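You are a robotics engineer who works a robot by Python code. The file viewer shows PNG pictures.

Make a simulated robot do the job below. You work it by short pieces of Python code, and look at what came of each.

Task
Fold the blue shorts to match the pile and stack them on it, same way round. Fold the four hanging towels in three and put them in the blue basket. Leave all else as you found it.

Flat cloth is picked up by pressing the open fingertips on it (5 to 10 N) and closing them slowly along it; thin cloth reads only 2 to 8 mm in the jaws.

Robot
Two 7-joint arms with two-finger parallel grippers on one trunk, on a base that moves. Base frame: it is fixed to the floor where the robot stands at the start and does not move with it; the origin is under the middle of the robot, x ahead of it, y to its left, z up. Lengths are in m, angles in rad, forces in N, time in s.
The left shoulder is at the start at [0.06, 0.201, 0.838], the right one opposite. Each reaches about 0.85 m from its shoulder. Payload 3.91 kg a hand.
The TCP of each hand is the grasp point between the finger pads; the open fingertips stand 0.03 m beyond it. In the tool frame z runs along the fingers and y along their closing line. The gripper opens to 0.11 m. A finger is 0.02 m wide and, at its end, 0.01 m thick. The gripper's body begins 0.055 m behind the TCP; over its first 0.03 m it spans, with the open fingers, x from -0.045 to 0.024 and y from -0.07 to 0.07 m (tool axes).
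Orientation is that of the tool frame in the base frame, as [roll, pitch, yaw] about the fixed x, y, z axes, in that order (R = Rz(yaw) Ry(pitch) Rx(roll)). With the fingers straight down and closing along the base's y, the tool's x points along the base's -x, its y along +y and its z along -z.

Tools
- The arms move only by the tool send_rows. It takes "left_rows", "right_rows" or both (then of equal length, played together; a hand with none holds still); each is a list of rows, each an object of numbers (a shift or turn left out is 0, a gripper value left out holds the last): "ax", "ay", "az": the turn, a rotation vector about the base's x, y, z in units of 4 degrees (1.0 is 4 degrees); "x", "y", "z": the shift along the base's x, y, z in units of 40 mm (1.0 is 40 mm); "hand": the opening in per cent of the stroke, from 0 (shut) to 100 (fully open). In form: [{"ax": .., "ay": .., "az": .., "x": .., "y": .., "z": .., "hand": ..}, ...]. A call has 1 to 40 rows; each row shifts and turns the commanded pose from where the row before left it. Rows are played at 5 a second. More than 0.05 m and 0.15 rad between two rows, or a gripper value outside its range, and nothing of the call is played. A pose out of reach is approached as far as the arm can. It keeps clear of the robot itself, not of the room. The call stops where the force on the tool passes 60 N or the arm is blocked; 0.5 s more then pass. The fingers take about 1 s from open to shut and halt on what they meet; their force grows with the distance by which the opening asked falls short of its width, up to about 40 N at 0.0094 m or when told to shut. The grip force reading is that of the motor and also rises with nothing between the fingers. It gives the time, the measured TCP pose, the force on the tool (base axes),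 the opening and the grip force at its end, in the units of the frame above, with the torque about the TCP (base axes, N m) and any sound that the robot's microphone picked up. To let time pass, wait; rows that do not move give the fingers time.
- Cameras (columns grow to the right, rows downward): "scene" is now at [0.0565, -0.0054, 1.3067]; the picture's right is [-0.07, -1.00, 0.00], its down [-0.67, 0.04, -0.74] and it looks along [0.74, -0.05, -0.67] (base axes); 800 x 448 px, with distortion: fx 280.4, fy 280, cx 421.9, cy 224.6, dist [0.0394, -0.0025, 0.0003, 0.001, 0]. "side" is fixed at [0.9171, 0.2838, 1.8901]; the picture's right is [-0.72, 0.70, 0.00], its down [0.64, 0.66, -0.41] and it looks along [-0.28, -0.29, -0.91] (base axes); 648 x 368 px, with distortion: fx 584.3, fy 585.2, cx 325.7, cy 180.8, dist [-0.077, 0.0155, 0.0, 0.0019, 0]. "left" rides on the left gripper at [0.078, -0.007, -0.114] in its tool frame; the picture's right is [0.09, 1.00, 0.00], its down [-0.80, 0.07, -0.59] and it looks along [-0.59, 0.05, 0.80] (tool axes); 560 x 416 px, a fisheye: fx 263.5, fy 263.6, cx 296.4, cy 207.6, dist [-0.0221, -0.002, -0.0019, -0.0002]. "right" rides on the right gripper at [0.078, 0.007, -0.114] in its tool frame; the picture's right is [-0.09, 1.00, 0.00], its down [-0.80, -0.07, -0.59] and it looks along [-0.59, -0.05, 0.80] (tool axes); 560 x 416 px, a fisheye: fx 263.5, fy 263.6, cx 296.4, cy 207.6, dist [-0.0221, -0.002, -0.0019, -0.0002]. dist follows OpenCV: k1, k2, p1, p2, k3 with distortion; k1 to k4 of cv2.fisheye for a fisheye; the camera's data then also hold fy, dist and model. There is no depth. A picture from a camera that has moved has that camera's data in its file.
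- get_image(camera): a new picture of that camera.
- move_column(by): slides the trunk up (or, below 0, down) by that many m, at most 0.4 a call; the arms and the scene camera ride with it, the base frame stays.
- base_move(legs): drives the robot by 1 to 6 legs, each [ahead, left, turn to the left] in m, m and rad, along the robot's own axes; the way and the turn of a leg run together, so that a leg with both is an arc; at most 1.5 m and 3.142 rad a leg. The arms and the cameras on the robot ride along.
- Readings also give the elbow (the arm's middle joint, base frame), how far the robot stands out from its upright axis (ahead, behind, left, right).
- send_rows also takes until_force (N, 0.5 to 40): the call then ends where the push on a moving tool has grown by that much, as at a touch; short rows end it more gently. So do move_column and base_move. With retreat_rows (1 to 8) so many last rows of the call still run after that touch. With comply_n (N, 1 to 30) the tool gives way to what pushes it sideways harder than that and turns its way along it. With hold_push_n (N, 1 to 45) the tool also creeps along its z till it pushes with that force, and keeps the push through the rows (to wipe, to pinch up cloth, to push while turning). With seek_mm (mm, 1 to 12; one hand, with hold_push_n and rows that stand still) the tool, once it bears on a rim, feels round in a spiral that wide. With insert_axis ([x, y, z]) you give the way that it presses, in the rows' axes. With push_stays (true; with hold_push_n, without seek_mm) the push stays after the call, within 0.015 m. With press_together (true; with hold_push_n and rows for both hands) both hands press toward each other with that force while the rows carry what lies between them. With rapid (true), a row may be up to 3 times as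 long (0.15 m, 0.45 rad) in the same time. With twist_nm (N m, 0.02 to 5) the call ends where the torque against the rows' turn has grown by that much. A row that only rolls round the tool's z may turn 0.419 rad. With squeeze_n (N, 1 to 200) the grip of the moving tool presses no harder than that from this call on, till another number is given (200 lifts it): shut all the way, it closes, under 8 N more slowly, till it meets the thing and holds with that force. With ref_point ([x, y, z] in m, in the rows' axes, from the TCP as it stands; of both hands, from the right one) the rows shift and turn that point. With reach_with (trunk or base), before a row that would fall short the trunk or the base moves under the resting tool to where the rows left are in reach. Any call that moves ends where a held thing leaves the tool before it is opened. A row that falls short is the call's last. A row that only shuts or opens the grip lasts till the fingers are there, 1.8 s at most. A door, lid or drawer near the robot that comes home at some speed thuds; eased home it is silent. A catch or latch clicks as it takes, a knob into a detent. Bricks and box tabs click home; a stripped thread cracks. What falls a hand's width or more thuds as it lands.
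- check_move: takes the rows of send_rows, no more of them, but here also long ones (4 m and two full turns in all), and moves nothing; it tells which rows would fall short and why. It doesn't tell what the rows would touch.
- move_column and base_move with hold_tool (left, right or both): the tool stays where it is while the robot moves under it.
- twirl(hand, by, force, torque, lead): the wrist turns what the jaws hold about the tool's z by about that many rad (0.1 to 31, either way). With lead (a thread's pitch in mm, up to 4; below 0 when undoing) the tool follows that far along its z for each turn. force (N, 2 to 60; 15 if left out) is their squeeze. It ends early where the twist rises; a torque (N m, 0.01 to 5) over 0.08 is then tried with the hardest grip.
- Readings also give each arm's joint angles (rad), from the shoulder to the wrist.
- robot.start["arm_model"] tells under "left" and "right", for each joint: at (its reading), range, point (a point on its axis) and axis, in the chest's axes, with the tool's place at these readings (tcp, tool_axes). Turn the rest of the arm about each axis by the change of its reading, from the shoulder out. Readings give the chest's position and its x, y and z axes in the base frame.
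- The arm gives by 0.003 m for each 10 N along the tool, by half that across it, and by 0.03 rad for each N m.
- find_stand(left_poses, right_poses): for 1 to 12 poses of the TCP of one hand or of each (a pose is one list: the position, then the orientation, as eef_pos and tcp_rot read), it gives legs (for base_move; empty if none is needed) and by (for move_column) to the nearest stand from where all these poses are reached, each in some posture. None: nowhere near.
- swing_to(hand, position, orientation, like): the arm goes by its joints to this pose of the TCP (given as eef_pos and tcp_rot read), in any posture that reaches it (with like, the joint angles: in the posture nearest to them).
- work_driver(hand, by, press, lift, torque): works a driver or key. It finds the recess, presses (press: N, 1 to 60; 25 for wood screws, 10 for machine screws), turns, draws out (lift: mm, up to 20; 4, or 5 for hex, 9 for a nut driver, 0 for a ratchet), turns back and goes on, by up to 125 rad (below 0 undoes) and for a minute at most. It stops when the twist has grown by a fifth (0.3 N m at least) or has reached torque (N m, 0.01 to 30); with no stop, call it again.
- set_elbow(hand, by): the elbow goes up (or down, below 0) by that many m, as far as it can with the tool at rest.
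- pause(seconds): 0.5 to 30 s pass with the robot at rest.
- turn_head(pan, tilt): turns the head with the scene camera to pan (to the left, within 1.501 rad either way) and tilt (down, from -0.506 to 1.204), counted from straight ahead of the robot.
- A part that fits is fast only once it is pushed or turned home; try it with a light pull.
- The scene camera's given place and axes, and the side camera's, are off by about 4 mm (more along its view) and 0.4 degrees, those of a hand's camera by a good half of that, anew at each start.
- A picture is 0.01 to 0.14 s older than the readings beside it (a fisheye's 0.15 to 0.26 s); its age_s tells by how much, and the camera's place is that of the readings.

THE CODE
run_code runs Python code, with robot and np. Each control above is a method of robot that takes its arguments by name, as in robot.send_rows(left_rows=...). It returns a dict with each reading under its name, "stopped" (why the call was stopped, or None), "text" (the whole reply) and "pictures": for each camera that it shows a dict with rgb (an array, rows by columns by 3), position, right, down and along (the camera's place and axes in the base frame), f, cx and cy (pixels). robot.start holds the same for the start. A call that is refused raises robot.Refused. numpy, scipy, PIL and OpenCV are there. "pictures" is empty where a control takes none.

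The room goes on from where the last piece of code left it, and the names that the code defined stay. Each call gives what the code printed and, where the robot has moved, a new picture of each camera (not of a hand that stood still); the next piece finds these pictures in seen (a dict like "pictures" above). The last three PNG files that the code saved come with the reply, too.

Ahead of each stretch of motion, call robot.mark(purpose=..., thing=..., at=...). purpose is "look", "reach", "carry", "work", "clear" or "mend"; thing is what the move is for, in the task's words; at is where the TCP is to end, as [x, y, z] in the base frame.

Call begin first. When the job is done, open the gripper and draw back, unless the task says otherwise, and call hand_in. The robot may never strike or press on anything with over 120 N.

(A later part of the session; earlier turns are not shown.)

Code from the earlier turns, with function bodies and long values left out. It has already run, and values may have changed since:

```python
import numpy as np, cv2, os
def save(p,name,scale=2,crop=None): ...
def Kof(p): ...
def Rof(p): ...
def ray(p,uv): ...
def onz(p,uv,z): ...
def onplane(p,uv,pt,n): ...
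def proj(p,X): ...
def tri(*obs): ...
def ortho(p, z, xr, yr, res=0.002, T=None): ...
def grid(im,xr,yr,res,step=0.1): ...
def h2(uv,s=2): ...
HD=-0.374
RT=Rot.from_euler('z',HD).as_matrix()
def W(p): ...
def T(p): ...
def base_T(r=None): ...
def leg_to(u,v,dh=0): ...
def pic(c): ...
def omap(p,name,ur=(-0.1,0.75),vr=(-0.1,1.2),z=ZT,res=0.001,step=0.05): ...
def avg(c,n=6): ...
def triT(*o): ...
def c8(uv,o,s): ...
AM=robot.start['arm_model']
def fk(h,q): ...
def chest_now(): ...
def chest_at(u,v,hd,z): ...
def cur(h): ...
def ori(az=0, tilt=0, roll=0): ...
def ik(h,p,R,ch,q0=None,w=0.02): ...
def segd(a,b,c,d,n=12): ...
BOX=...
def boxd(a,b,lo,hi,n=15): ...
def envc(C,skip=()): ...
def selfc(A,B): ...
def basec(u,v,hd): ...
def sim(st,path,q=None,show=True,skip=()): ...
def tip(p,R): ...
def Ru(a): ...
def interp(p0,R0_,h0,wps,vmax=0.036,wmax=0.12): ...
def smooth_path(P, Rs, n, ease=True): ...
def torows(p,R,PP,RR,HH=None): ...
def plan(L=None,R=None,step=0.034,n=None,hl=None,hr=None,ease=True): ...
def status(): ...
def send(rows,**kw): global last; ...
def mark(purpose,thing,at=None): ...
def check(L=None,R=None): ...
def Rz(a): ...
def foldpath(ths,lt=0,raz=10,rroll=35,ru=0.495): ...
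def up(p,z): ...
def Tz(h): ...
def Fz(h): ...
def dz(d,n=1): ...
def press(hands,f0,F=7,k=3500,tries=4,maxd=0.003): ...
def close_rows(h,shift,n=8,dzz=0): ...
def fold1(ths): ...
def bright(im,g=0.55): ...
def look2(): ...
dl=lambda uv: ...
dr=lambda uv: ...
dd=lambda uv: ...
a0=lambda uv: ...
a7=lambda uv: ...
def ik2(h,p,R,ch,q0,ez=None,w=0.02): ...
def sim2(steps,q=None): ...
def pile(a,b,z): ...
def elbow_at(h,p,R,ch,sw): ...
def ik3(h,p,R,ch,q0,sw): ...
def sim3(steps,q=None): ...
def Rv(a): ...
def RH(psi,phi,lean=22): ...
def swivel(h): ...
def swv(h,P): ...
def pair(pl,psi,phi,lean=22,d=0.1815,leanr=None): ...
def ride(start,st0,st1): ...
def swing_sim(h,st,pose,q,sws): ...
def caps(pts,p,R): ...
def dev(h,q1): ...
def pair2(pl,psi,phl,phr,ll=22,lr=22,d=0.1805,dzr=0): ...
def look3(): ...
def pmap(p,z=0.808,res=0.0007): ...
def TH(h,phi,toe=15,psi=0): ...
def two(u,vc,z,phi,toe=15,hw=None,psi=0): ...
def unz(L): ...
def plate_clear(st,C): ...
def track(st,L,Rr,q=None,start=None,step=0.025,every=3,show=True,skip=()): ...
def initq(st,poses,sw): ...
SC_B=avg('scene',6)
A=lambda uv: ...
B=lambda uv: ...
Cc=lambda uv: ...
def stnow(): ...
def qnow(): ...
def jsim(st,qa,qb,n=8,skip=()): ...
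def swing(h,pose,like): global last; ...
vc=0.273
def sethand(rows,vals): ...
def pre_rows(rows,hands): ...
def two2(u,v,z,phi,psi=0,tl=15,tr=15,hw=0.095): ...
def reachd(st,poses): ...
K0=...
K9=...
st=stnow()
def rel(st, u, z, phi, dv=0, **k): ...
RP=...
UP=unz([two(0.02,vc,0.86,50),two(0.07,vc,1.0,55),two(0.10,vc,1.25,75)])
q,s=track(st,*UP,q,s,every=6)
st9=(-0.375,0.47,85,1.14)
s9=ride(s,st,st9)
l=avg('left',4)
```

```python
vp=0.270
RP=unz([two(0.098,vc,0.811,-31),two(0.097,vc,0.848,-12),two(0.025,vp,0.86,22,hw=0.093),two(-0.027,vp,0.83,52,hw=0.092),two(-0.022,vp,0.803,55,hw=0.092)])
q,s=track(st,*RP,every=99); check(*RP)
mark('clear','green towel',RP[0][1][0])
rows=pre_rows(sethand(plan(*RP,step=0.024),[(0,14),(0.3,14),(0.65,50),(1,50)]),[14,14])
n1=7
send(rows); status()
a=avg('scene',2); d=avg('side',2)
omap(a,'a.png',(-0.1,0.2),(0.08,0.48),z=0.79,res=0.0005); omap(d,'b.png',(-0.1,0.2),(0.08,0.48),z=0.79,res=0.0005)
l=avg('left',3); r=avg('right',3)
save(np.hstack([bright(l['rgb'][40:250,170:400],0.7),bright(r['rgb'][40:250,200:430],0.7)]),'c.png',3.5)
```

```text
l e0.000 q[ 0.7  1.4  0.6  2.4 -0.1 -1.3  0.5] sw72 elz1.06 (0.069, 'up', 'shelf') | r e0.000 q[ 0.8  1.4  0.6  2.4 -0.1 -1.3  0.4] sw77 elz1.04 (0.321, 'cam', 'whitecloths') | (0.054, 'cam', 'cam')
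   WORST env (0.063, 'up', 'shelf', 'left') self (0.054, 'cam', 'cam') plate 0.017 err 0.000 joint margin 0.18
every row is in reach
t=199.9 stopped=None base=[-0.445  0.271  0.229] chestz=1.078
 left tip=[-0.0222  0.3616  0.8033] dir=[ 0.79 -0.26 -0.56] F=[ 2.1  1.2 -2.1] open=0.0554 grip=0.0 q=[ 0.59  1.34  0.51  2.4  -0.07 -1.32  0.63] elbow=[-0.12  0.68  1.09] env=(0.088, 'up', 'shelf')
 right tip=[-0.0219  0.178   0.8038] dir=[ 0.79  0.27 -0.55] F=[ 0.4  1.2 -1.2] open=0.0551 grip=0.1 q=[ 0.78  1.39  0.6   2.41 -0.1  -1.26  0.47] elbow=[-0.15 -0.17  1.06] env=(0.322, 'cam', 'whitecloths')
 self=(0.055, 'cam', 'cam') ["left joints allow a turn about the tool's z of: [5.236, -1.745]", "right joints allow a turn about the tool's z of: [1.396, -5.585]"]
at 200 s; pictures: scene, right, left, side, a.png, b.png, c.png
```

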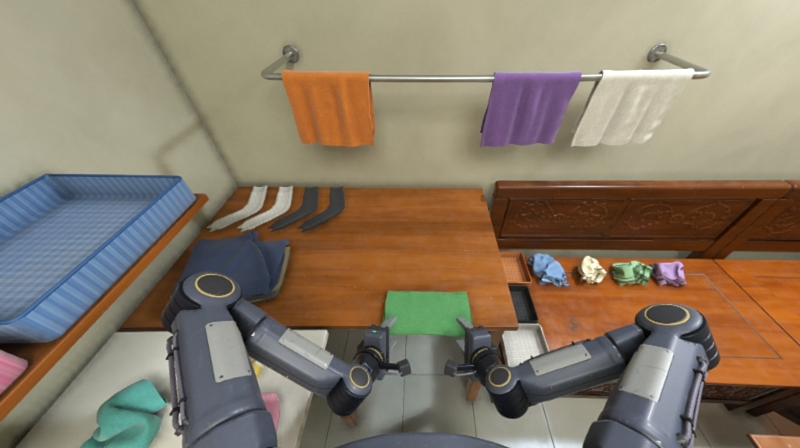

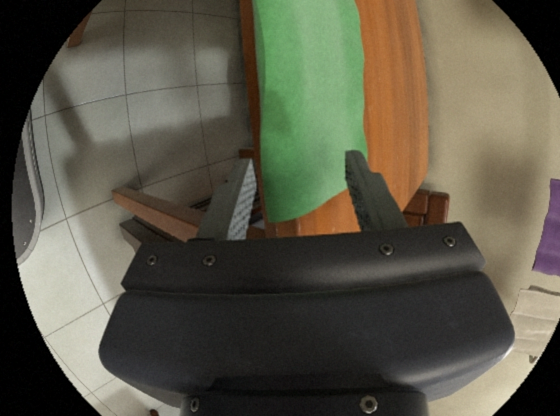

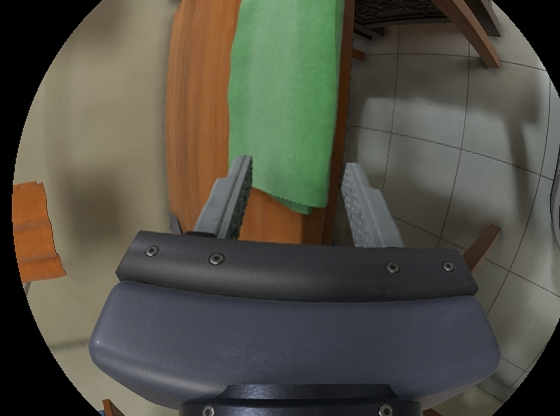

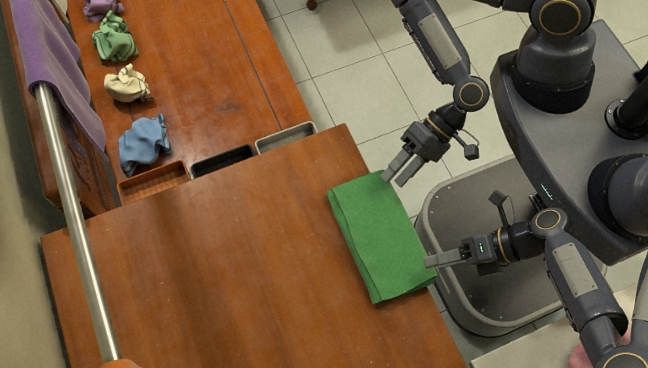

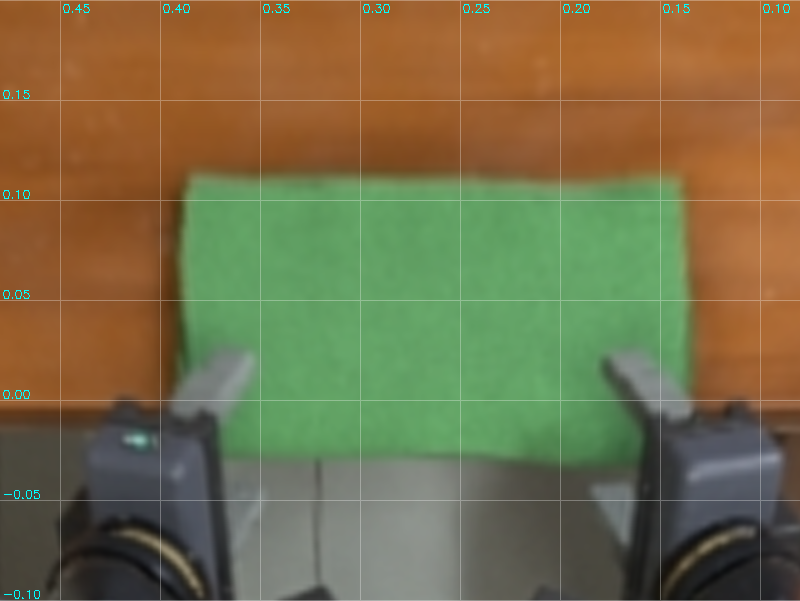

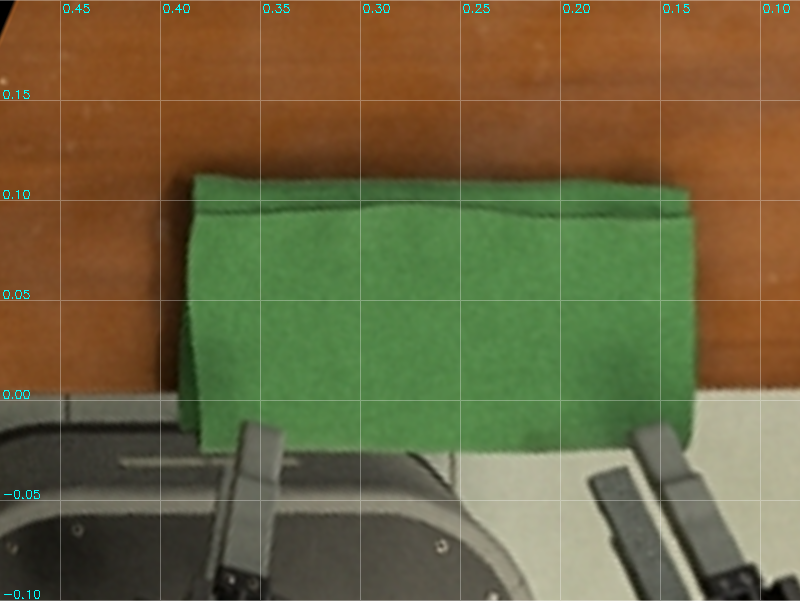

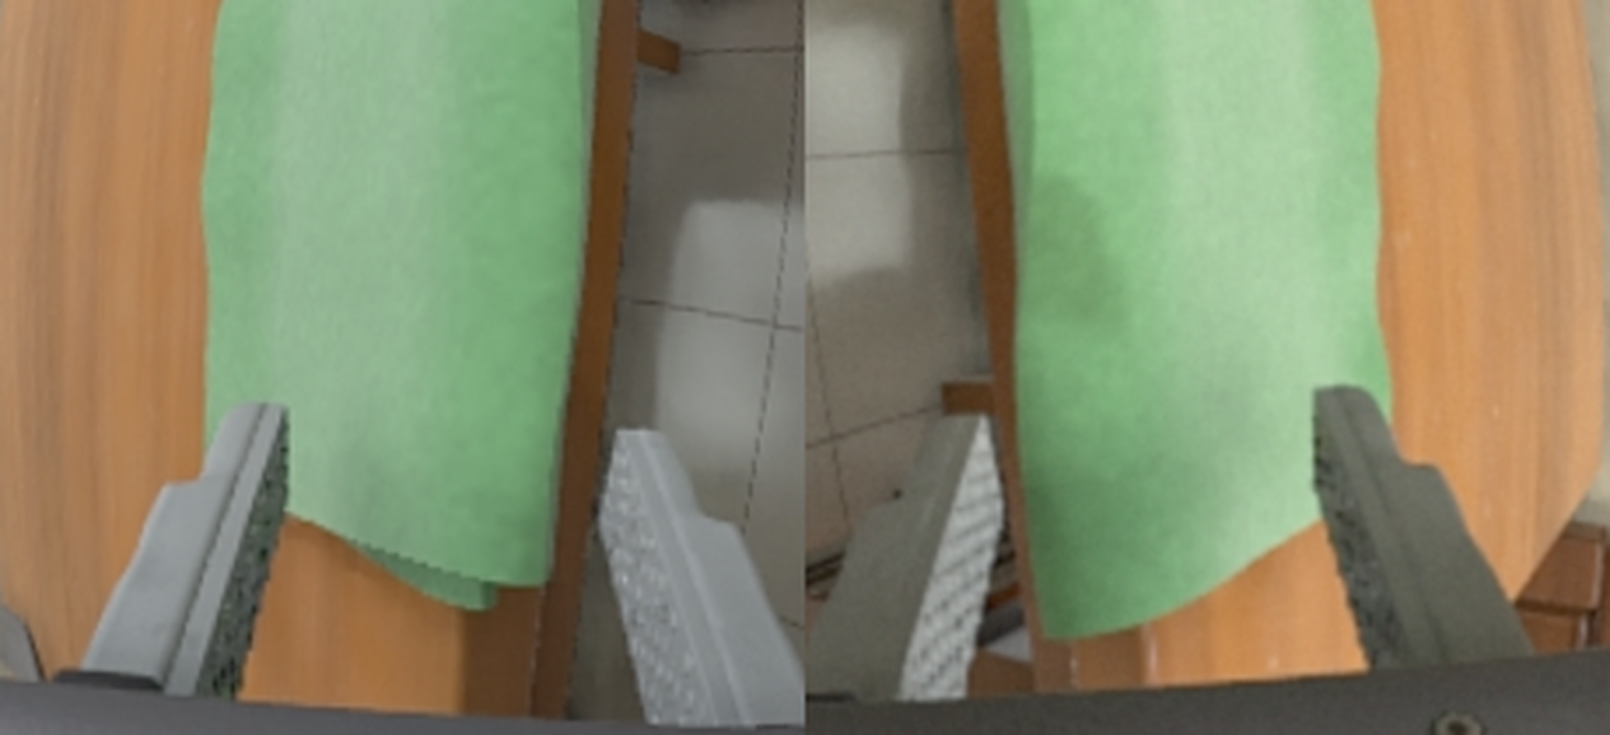

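```python
HWP=0.092
G1=unz([two(-0.013,vp,0.789,55,hw=HWP),two(0.007,vp,0.775,55,hw=HWP)])
mark('reach','green towel',two(-0.007,vp,0.786,55,hw=HWP)[0][0])
send(plan(*G1,step=0.016))
G2=unz([two(-0.0006,vp,0.777,55,hw=HWP),two(-0.007,vp,0.786,55,hw=HWP)])
rows=sethand(plan(*G2,n=7,ease=False),[(0,50),(0.45,27),(1,5)])
rows={k:v+[dict(hand=0.0)]*2 for k,v in rows.items()}
send(rows); status()
d=avg('side',2); omap(d,'b.png',(-0.1,0.2),(0.08,0.48),z=0.79,res=0.0005)
l=avg('left',3); r=avg('right',3)
save(np.hstack([bright(l['rgb'][40:250,170:400],0.7),bright(r['rgb'][40:250,200:430],0.7)]),'c.png',3.5)
```

```text
t=204.1 stopped=None base=[-0.445  0.271  0.229] chestz=1.078
 left tip=[-0.0067  0.3618  0.7883] dir=[ 0.8  -0.26 -0.54] F=[3.5 0.9 2.2] open=0.0079 grip=33.6 q=[ 0.61  1.36  0.49  2.33 -0.12 -1.26  0.65] elbow=[-0.12  0.68  1.08] env=(0.08, 'fore', 'whitecloths')
 right tip=[-0.0067  0.1785  0.786 ] dir=[ 0.79  0.26 -0.55] F=[0.6 2.  0.3] open=0.0130 grip=27.7 q=[ 0.78  1.42  0.58  2.34 -0.13 -1.22  0.48] elbow=[-0.15 -0.16  1.05] env=(0.319, 'cam', 'whitecloths')
 self=(0.055, 'cam', 'cam') ["left joints allow a turn about the tool's z of: [5.236, -2.094]", "right joints allow a turn about the tool's z of: [1.745, -5.585]"]
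at 204 s; pictures: scene, right, left, side, b.png, c.png
```

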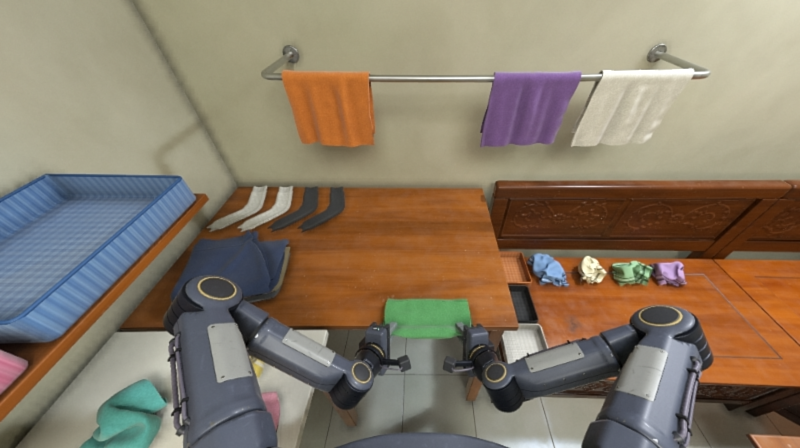

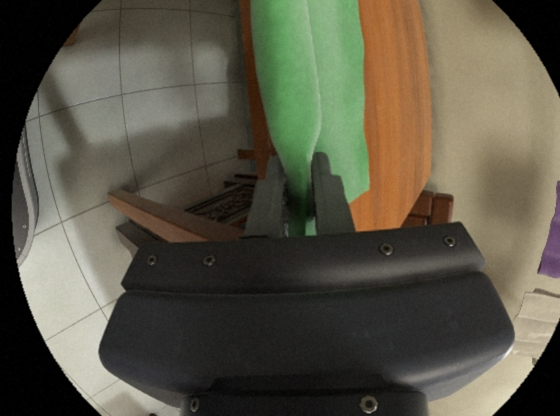

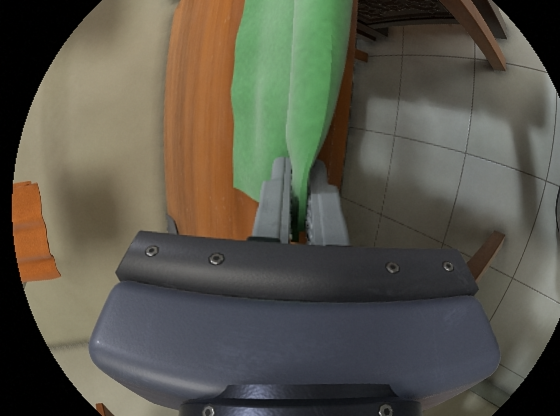

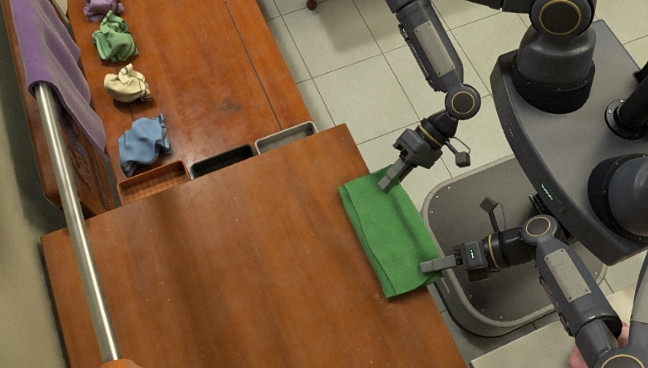

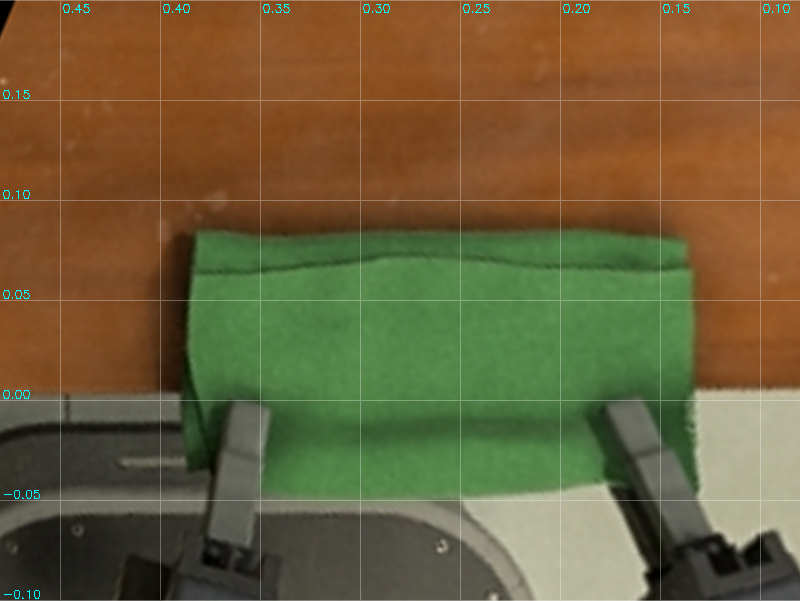

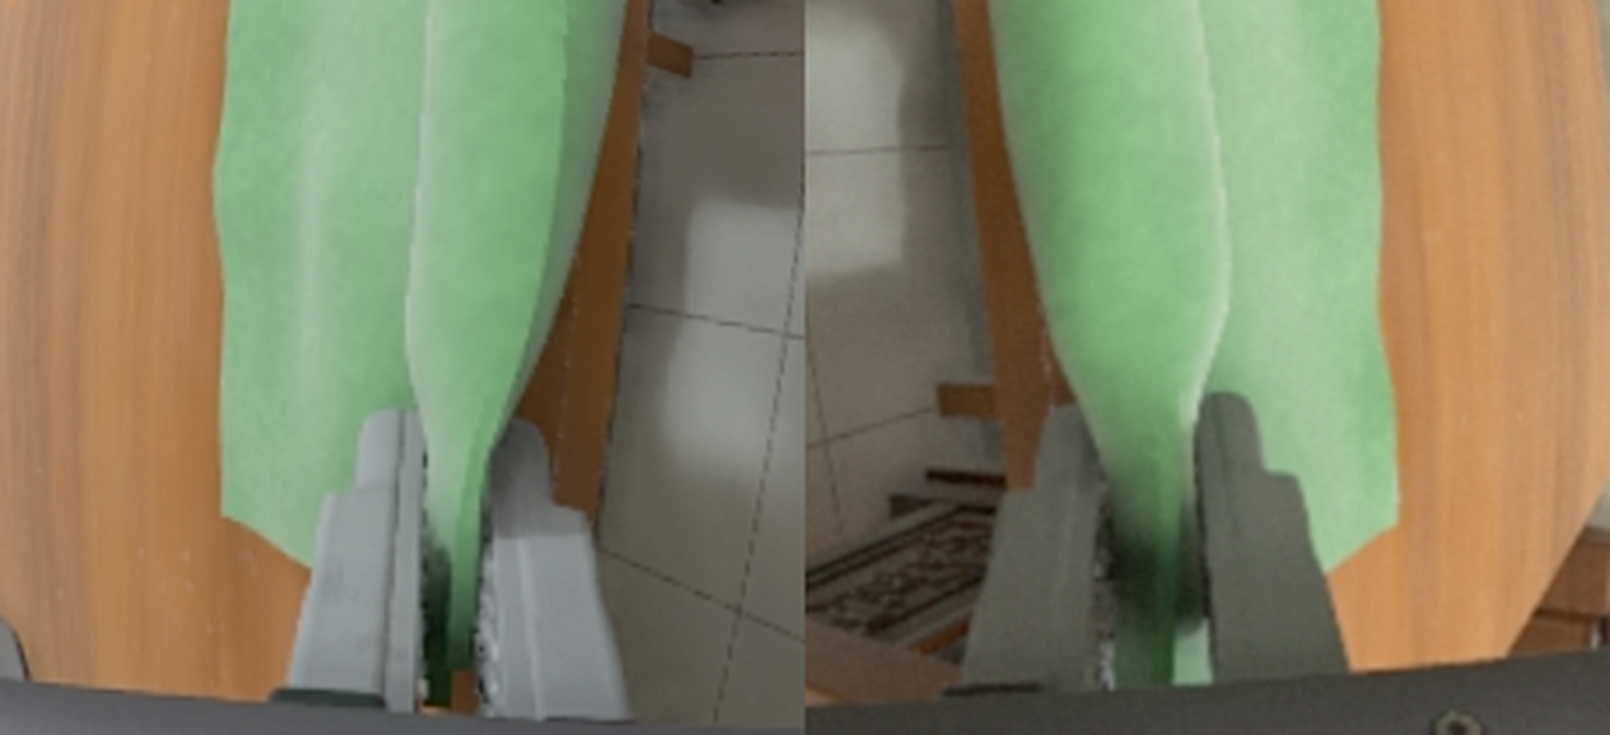

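```python
def arc(st0,st1,n=12):
    # states along one base leg (constant twist)
    th=np.radians(st1[2]-st0[2]); g=np.array(st1[:2])-st0[:2]; out=[]
    for f in np.linspace(0,1,n+1):
        if abs(th)<1e-4: p=g*f
        else:
            k=np.sin(f*th/2)/np.sin(th/2); a=(f-1)*th/2; p=k*np.array([[np.cos(a),-np.sin(a)],[np.sin(a),np.cos(a)]])@g
        out.append((st0[0]+p[0],st0[1]+p[1],st0[2]+f*np.degrees(th)))
    return out
for mid,fin in ((None,(-0.40,0.44,78)),((-0.44,0.33,62),(-0.39,0.44,80)),(None,(-0.41,0.43,80)),((-0.44,0.32,65),(-0.38,0.45,82))):
    S=arc(st,fin) if mid is None else arc(st,mid)+arc(mid,fin)
    print(mid,fin,np.min([basec(*x) for x in S],0),np.round(reachd(fin+(1.138,),[two2(-0.012,1.07,1.21,45,90),two2(-0.012,1.024,1.135,42,90),two2(-0.012,0.88,1.135,10,90)]).max(0),3))
UP=unz([two(-0.008,vp,0.82,54,hw=HWP),two(0.03,vp,0.98,52,hw=HWP),two(0.10,vp,1.23,55,hw=HWP)])
q,s=track(st,*UP,every=6); r=check(*UP)
if track.ok:
    mark('carry','green towel',[0.09,0.36,1.30])
    send(plan(*UP,step=0.036))
    last=robot.move_column(by=0.06); status()
```

```text
None (-0.4, 0.44, 78) [0.16  0.003 0.201] [0.604 0.61 ]
(-0.44, 0.33, 62) (-0.39, 0.44, 80) [0.17  0.029 0.204] [0.604 0.599]
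None (-0.41, 0.43, 80) [0.161 0.015 0.202] [0.623 0.618]
(-0.44, 0.32, 65) (-0.38, 0.45, 82) [0.169 0.027 0.204] [0.597 0.582]
l e0.000 q[ 0.6  1.2  0.6  2.4  0.1 -1.2  0.6] sw61 elz1.13 (0.087, 'up', 'bN') | r e0.000 q[ 0.7  1.3  0.7  2.4  0.1 -1.2  0.5] sw70 elz1.09 (0.326, 'cam', 'whitecloths') | (0.054, 'cam', 'cam')
l e0.000 q[ 0.5  0.6  0.9  2.4  0.7 -0.8  0.6] sw48 elz1.30 (0.095, 'sh', 'whitecloths') | r e0.000 q[ 0.7  0.8  1.1  2.4  0.7 -0.9  0.4] sw59 elz1.25 (0.373, 'sh', 'whitecloths') | (0.054, 'cam', 'cam')
l e0.000 q[ 0.5  0.2  0.9  2.1  1.5 -0.4 -0. ] sw33 elz1.38 (0.095, 'sh', 'whitecloths') | r e0.000 q[ 0.8  0.4  1.3  2.2  1.4 -0.6 -0.1] sw46 elz1.34 (0.354, 'fing', 'towels') | (0.054, 'cam', 'cam')
l e0.000 q[ 0.6  0.2  1.2  1.8  2.1 -0.6 -0.7] sw39 elz1.38 (0.095, 'sh', 'whitecloths') | r e0.000 q[ 0.7  0.4  1.5  1.8  1.9 -0.8 -0.6] sw54 elz1.34 (0.316, 'fing', 'towels') | (0.054, 'cam', 'cam')
   WORST env (0.087, 'up', 'bN', 'left') self (0.054, 'cam', 'cam') plate 0.033 err 0.000 joint margin 0.19
every row is in reach
t=208.9 stopped=None base=[-0.445  0.271  0.229] chestz=1.138
 left tip=[0.1002 0.362  1.2869] dir=[ 0.79 -0.26 -0.56] F=[ 2.1 -0.1 -2.2] open=0.0079 grip=32.8 q=[ 0.48  0.21  1.08  1.75  2.14 -0.64 -0.74] elbow=[-0.33  0.62  1.44] env=(0.129, 'sh', 'whitecloths')
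 right tip=[0.1007 0.1778 1.2888] dir=[ 0.79  0.26 -0.56] F=[ 0.2  2.9 -1.2] open=0.0083 grip=35.2 q=[ 0.73  0.32  1.42  1.76  1.98 -0.76 -0.67] elbow=[-0.31 -0.1   1.41] env=(0.315, 'fing', 'towels')
 self=(0.054, 'cam', 'cam') []
at 209 s; pictures: scene, right, left, side
```

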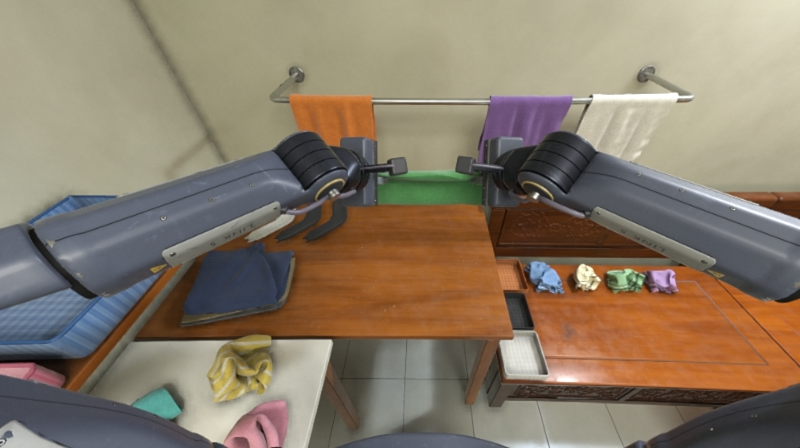

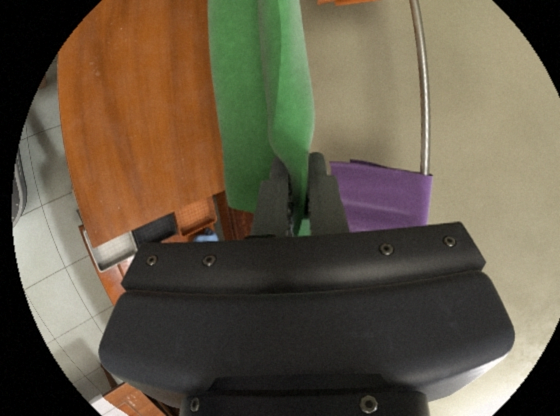

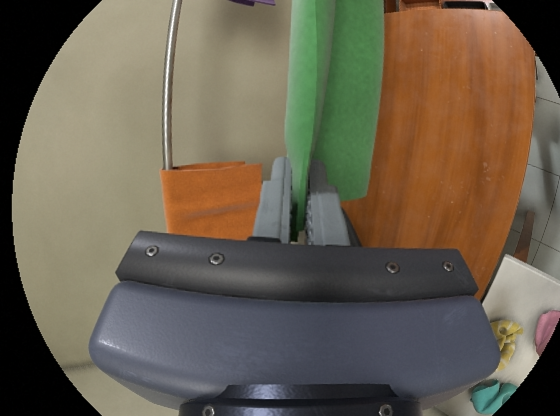

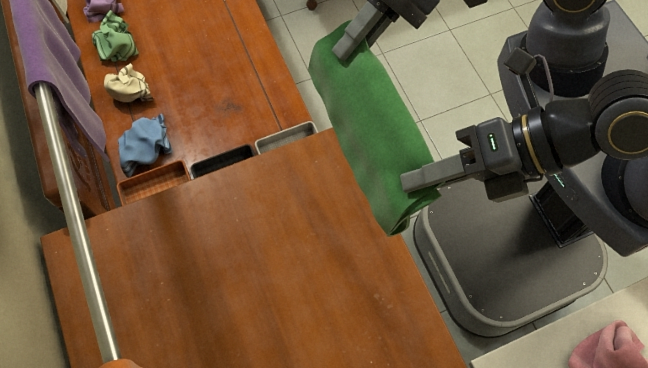

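```python
l=pic('left'); r=pic('right')
print('low end L',T(onplane(l,(368,196),W([0,0.392,0]),RT@[0,1,0])),'R',T(onplane(r,(228,205),W([0,0.147,0]),RT@[0,1,0])))
def legs(*pts):
    out=[]; x,y,h=last['robot x, y, heading']
    for u,v,hd in pts:
        tgt=W([u,v,0])[:2]; g=tgt-[x,y]; th=HD+np.radians(hd)-h; a=-(h+th/2); c,s=np.cos(a),np.sin(a); k=1 if abs(th)<1e-4 else (th/2)/np.sin(th/2)
        out.append([float(k*(c*g[0]-s*g[1])),float(k*(s*g[0]+c*g[1])),float(th)]); x,y=tgt; h+=th
    return out
MID=(-0.445,0.33,60); FIN=(-0.392,0.44,80)
print(legs(MID,FIN),np.min([basec(*x) for x in arc(stnow(),MID)+arc(MID,FIN)],0))
mark('carry','green towel',[-0.10,1.04,1.25])
last=robot.base_move(legs=legs(MID,FIN)); status()
SC_K=avg('scene',3); save(SC_K,'s.png',2)
```

```text
low end L [0.1035 0.392  1.2028] R [0.0927 0.147  1.2232]
[[0.03083516986738657, 0.05402550249962998, 1.0431975511965976], [0.12211227106502981, -0.012243558549581311, 0.34906585039886606]] [0.171 0.03  0.205]
t=214.0 stopped=None base=[-0.397  0.447 80.793] chestz=1.138
 left tip=[-0.3944  0.9989  1.2883] dir=[ 0.38  0.73 -0.56] F=[-0.1  2.2 -2.6] open=0.0076 grip=31.5 q=[ 0.48  0.21  1.09  1.75  2.14 -0.64 -0.74] elbow=[-0.72  0.62  1.44] env=(0.076, 'sh', 'whitecloths')
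 right tip=[-0.2126  0.9694  1.2898] dir=[-0.12  0.82 -0.56] F=[-2.3  0.2 -1.7] open=0.0079 grip=33.4 q=[ 0.74  0.32  1.42  1.76  1.98 -0.76 -0.67] elbow=[-0.    0.52  1.42] env=(0.093, 'sh', 'whitecloths')
 self=(0.053, 'cam', 'cam') []
at 214 s; pictures: scene, right, left, side, s.png
```

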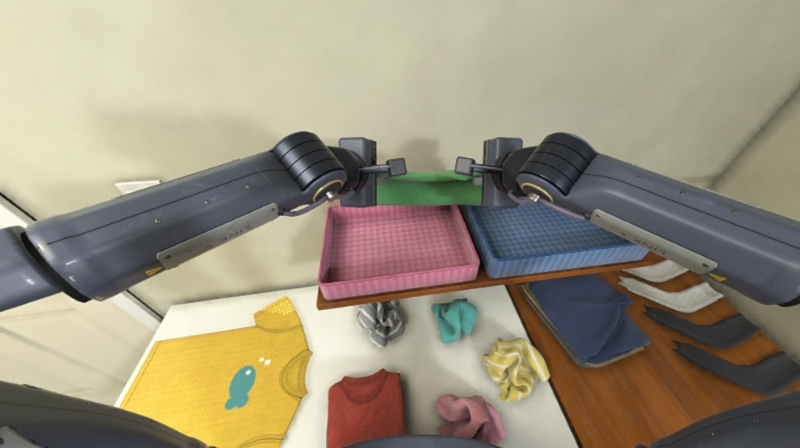

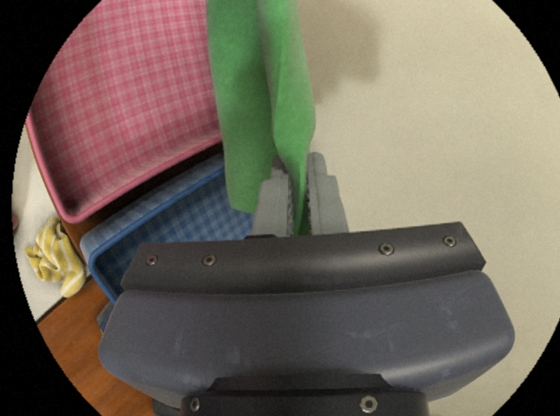

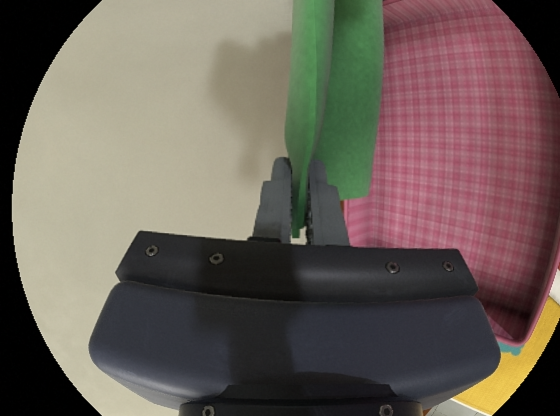

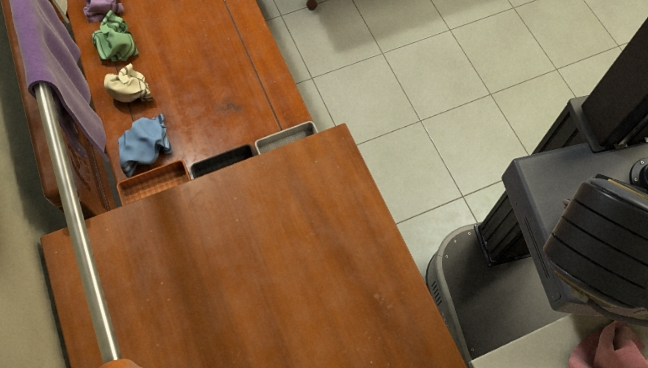

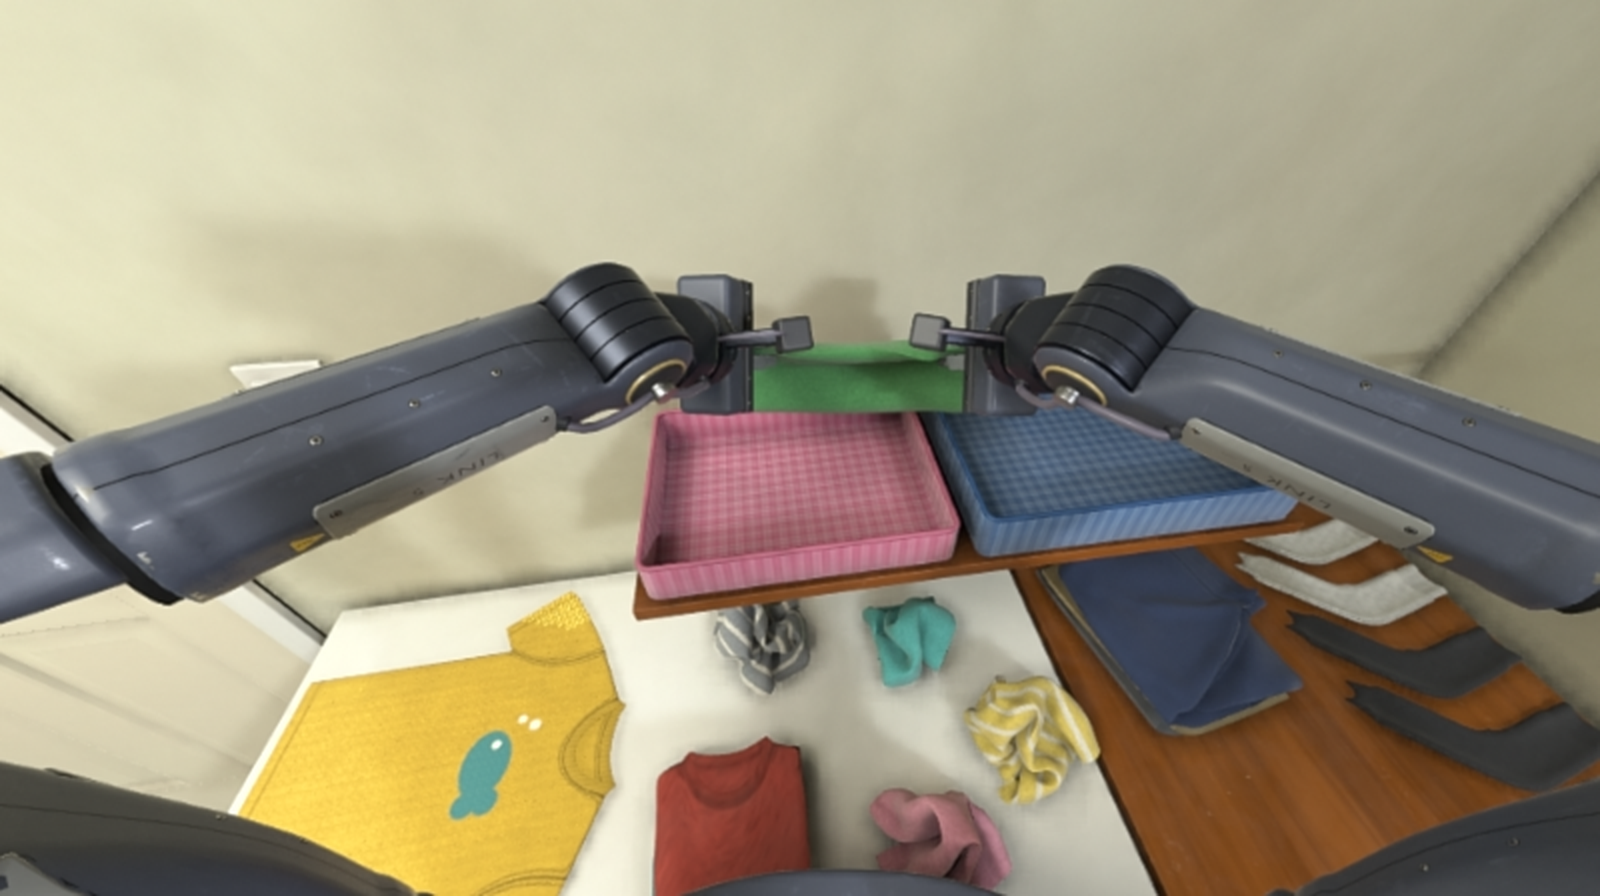

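```python
st=stnow(); LK=avg('left',3); RK=avg('right',3)
uc=-0.012
def bk(v,z,phi,hw=None,u=None,toe=15): return two2(uc if u is None else u,v,z,phi,90,toe,toe,hw or HWP)
C1=unz([two2(-0.14,1.03,1.29,52,87,hw=HWP),bk(1.085,1.27,46)])
q,s=track(st,*C1,every=4); ok=track.ok
track(st,*unz([bk(1.10,1.198,44),bk(1.075,1.19,42),bk(1.045,1.168,40),bk(1.024,1.135,38)]),q,s,every=2); r=check(*C1)
if ok and 'every row' in r['text']:
    mark('carry','green towel',bk(1.024,1.135,38)[0][0])
    send(plan(*C1,step=0.03)); status()
    LK2=avg('left',3); RK2=avg('right',3); a=avg('scene',3)
    omap(SC_K,'a.png',(-0.28,0.24),(0.78,1.18),z=1.175,res=0.0005)
    omap(LK2,'b.png',(-0.28,0.24),(0.78,1.18),z=1.175,res=0.0005)
    omap(RK2,'c.png',(-0.28,0.24),(0.78,1.18),z=1.175,res=0.0005)
```

```text
l e0.000 q[ 0.2  0.3  1.   1.7  1.9 -0.8 -0.5] sw42 elz1.43 (0.076, 'sh', 'whitecloths') | r e0.000 q[ 0.9  0.4  1.5  1.7  2.  -0.8 -0.9] sw56 elz1.40 (0.092, 'sh', 'whitecloths') | (0.053, 'cam', 'cam')
l e0.000 q[-0.1  0.6  0.9  1.4  1.8 -1.  -0.4] sw48 elz1.41 (0.076, 'sh', 'whitecloths') | r e0.000 q[ 0.9  0.6  1.6  1.5  2.1 -0.9 -1.2] sw72 elz1.35 (0.092, 'sh', 'whitecloths') | (0.053, 'cam', 'cam')
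l e0.000 q[-0.4  0.9  0.8  1.1  1.7 -1.2 -0.4] sw52 elz1.38 (0.076, 'sh', 'whitecloths') | r e0.000 q[ 0.8  0.8  1.5  1.1  2.2 -1.1 -1.6] sw84 elz1.31 (0.085, 'fing', 'wallL') | (0.053, 'cam', 'cam')
l e0.000 q[-0.6  1.2  0.8  0.4  1.7 -1.3 -0.7] sw58 elz1.32 (0.045, 'fing', 'wallL') | r e0.000 q[ 0.6  0.9  1.5  0.5  2.1 -1.4 -1.9] sw95 elz1.28 (0.045, 'fing', 'wallL') | (0.054, 'cam', 'cam')
   WORST env (0.045, 'fing', 'wallL', 'left') self (0.053, 'cam', 'cam') plate 0.287 err 0.000 joint margin 0.32
l e0.000 q[-0.6  1.2  0.8  0.5  1.7 -1.2 -0.6] sw58 elz1.30 (0.031, 'fing', 'wallL') | r e0.000 q[ 0.6  1.   1.4  0.6  2.1 -1.3 -1.9] sw93 elz1.26 (0.031, 'fing', 'wallL') | (0.054, 'cam', 'cam')
l e0.000 q[-0.5  1.2  0.8  0.6  1.7 -1.2 -0.5] sw57 elz1.30 (0.03, 'fing', 'bF') | r e0.000 q[ 0.7  1.   1.4  0.7  2.1 -1.3 -1.9] sw92 elz1.25 (0.03, 'fing', 'bF') | (0.054, 'cam', 'cam')
l e0.000 q[-0.5  1.2  0.8  0.8  1.7 -1.2 -0.4] sw55 elz1.32 (0.029, 'body', 'bL') | r e0.000 q[ 0.9  1.   1.5  0.9  2.1 -1.2 -1.8] sw88 elz1.25 (0.031, 'body', 'bR') | (0.054, 'cam', 'cam')
l e0.000 q[-0.5  1.1  0.8  1.   1.7 -1.1 -0.2] sw54 elz1.32 (0.009, 'body', 'bL') | r e0.000 q[ 1.   1.   1.5  1.1  2.1 -1.2 -1.8] sw86 elz1.24 (0.011, 'body', 'bR') | (0.054, 'cam', 'cam')
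   WORST env (0.009, 'body', 'bL', 'left') self (0.054, 'cam', 'cam') plate 0.282 err 0.000 joint margin 0.40
every row is in reach
t=218.1 stopped=None base=[-0.397  0.447 80.678] chestz=1.138
 left tip=[-0.1044  1.0853  1.27  ] dir=[ 0.26  0.7  -0.67] F=[-0.5  2.4 -1.9] open=0.0076 grip=32.3 q=[-0.64  1.2   0.78  0.38  1.7  -1.25 -0.68] elbow=[-0.42  0.76  1.32] env=(0.045, 'fing', 'wallL')
 right tip=[0.0791 1.0853 1.2696] dir=[-0.26  0.7  -0.67] F=[-1.8  0.  -1.8] open=0.0079 grip=33.8 q=[ 0.59  0.9   1.46  0.55  2.13 -1.36 -1.92] elbow=[0.05 0.65 1.28] env=(0.045, 'fing', 'wallL')
 self=(0.053, 'cam', 'cam') ["left joints allow a turn about the tool's z of: [2.269, -3.665]", "right joints allow a turn about the tool's z of: [5.061, -1.047]"]
at 218 s; pictures: scene, right, left, side, a.png, b.png, c.png
```

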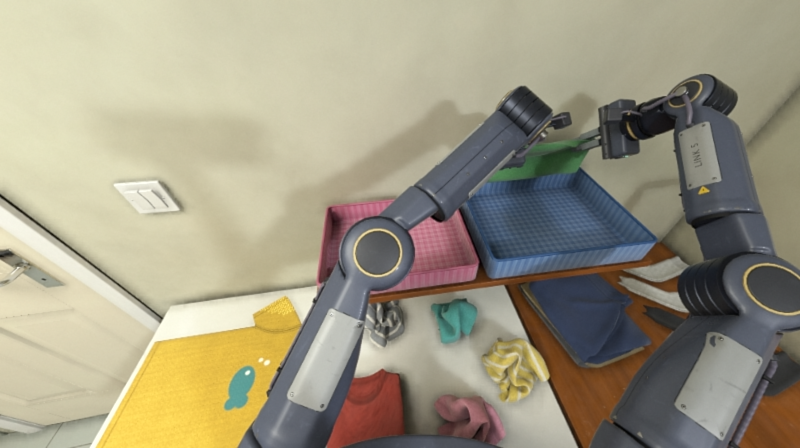

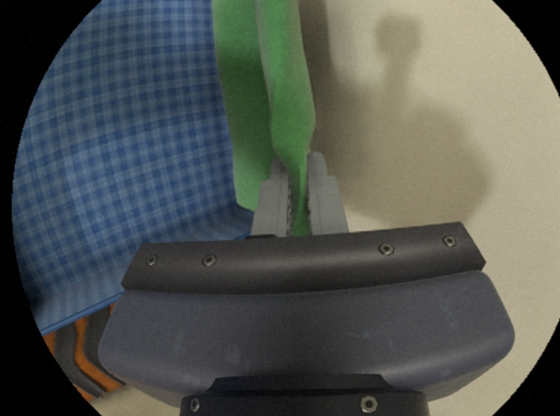

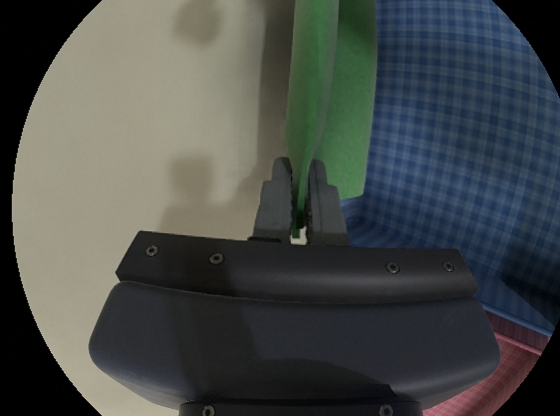

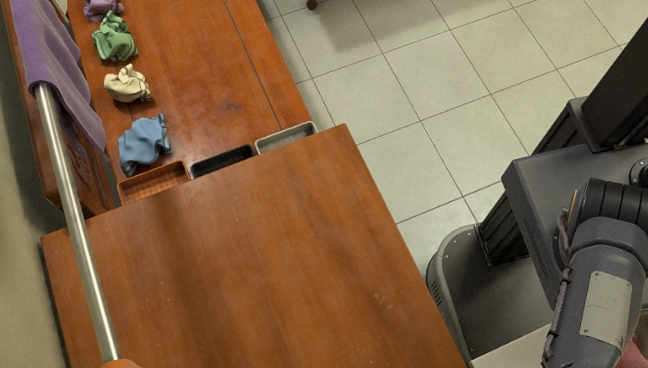

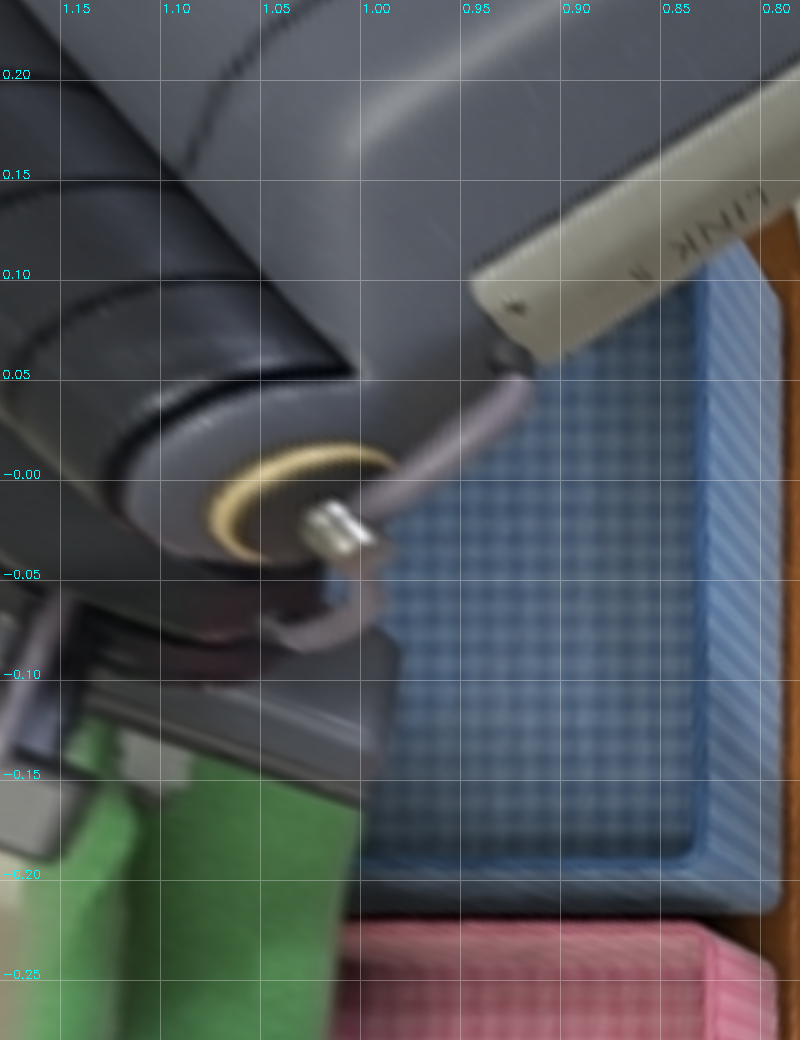

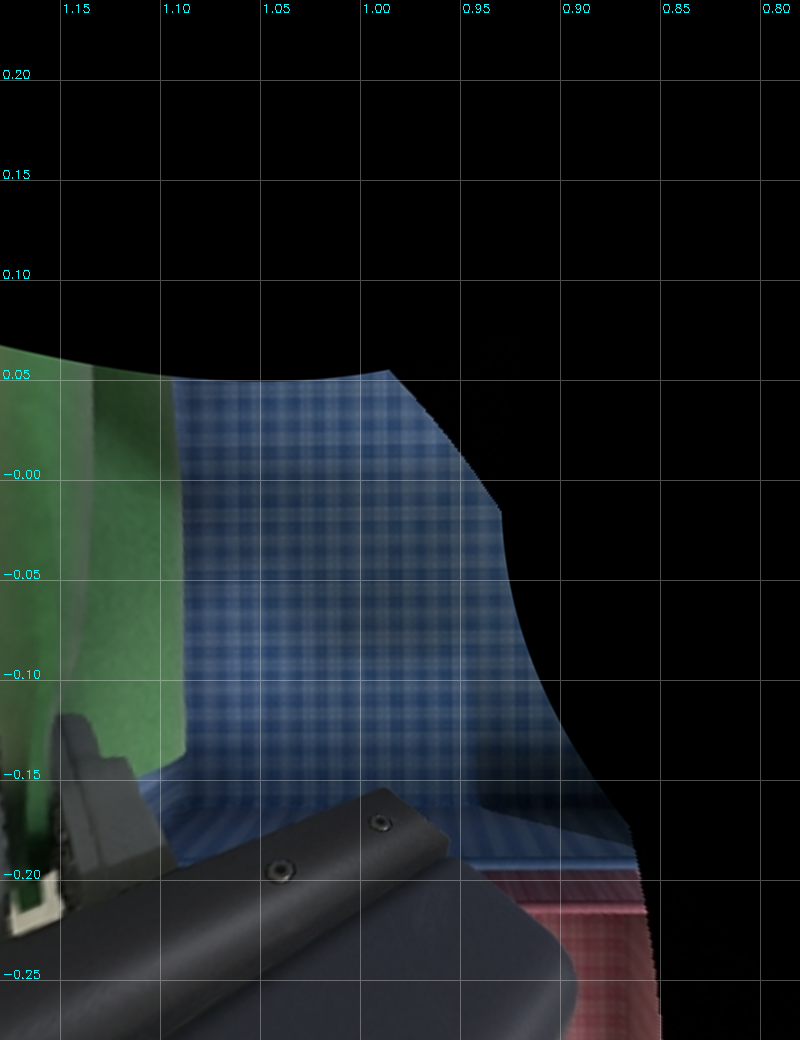

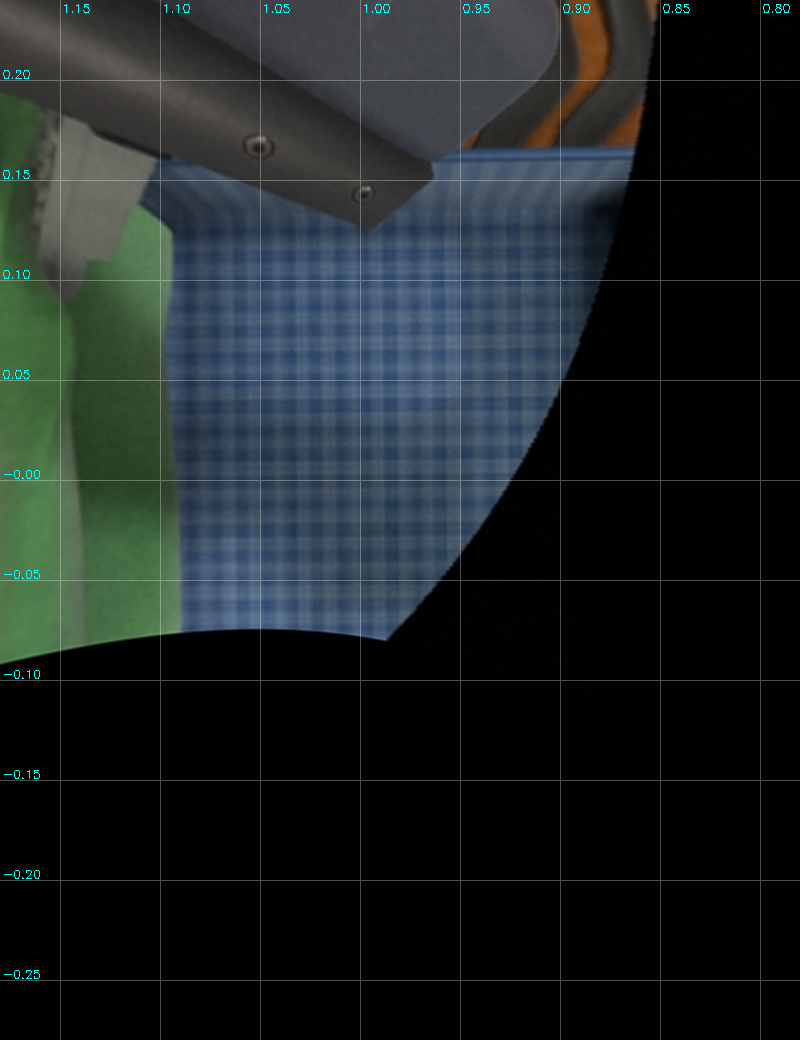

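```python
uc=-0.014
C2=unz([bk(1.088,1.225,45),bk(1.085,1.197,44),bk(1.068,1.186,42),bk(1.044,1.165,40),bk(1.027,1.137,38)])
q,s=track(st,*C2,every=99); r=check(*C2)
f0={h:np.array(last[h+'_wrist_force']) for h in ('left','right')}
send(plan(*C2,step=0.014)); status()
a=avg('scene',3); save(bright(a['rgb'],0.7),'a.png',5,(440,120,680,290))
```

```text
l e0.000 q[-0.5  1.1  0.8  1.   1.7 -1.1 -0.3] sw54 elz1.32 (0.008, 'body', 'bL') | r e0.000 q[ 1.   1.   1.5  1.1  2.1 -1.2 -1.8] sw86 elz1.24 (0.013, 'body', 'bR') | (0.054, 'cam', 'cam')
   WORST env (0.008, 'body', 'bL', 'left') self (0.054, 'cam', 'cam') plate 0.29 err 0.000 joint margin 0.43
every row is in reach
t=222.3 stopped=None base=[-0.397  0.447 80.678] chestz=1.138
 left tip=[-0.1057  1.0266  1.1368] dir=[ 0.26  0.59 -0.76] F=[-0.1  1.9 -0.9] open=0.0076 grip=31.8 q=[-0.45  1.13  0.76  0.99  1.68 -1.13 -0.24] elbow=[-0.47  0.8   1.32] env=(0.008, 'body', 'bL')
 right tip=[0.0784 1.0266 1.1364] dir=[-0.26  0.59 -0.76] F=[-1.9  0.3 -0.8] open=0.0079 grip=34.0 q=[ 0.96  0.96  1.48  1.08  2.14 -1.19 -1.78] elbow=[0.11 0.58 1.24] env=(0.012, 'body', 'bR')
 self=(0.055, 'cam', 'cam') ["left joints allow a turn about the tool's z of: [2.618, -3.316]", "right joints allow a turn about the tool's z of: [5.061, -1.222]"]
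at 222 s; pictures: scene, right, left, side, a.png
```

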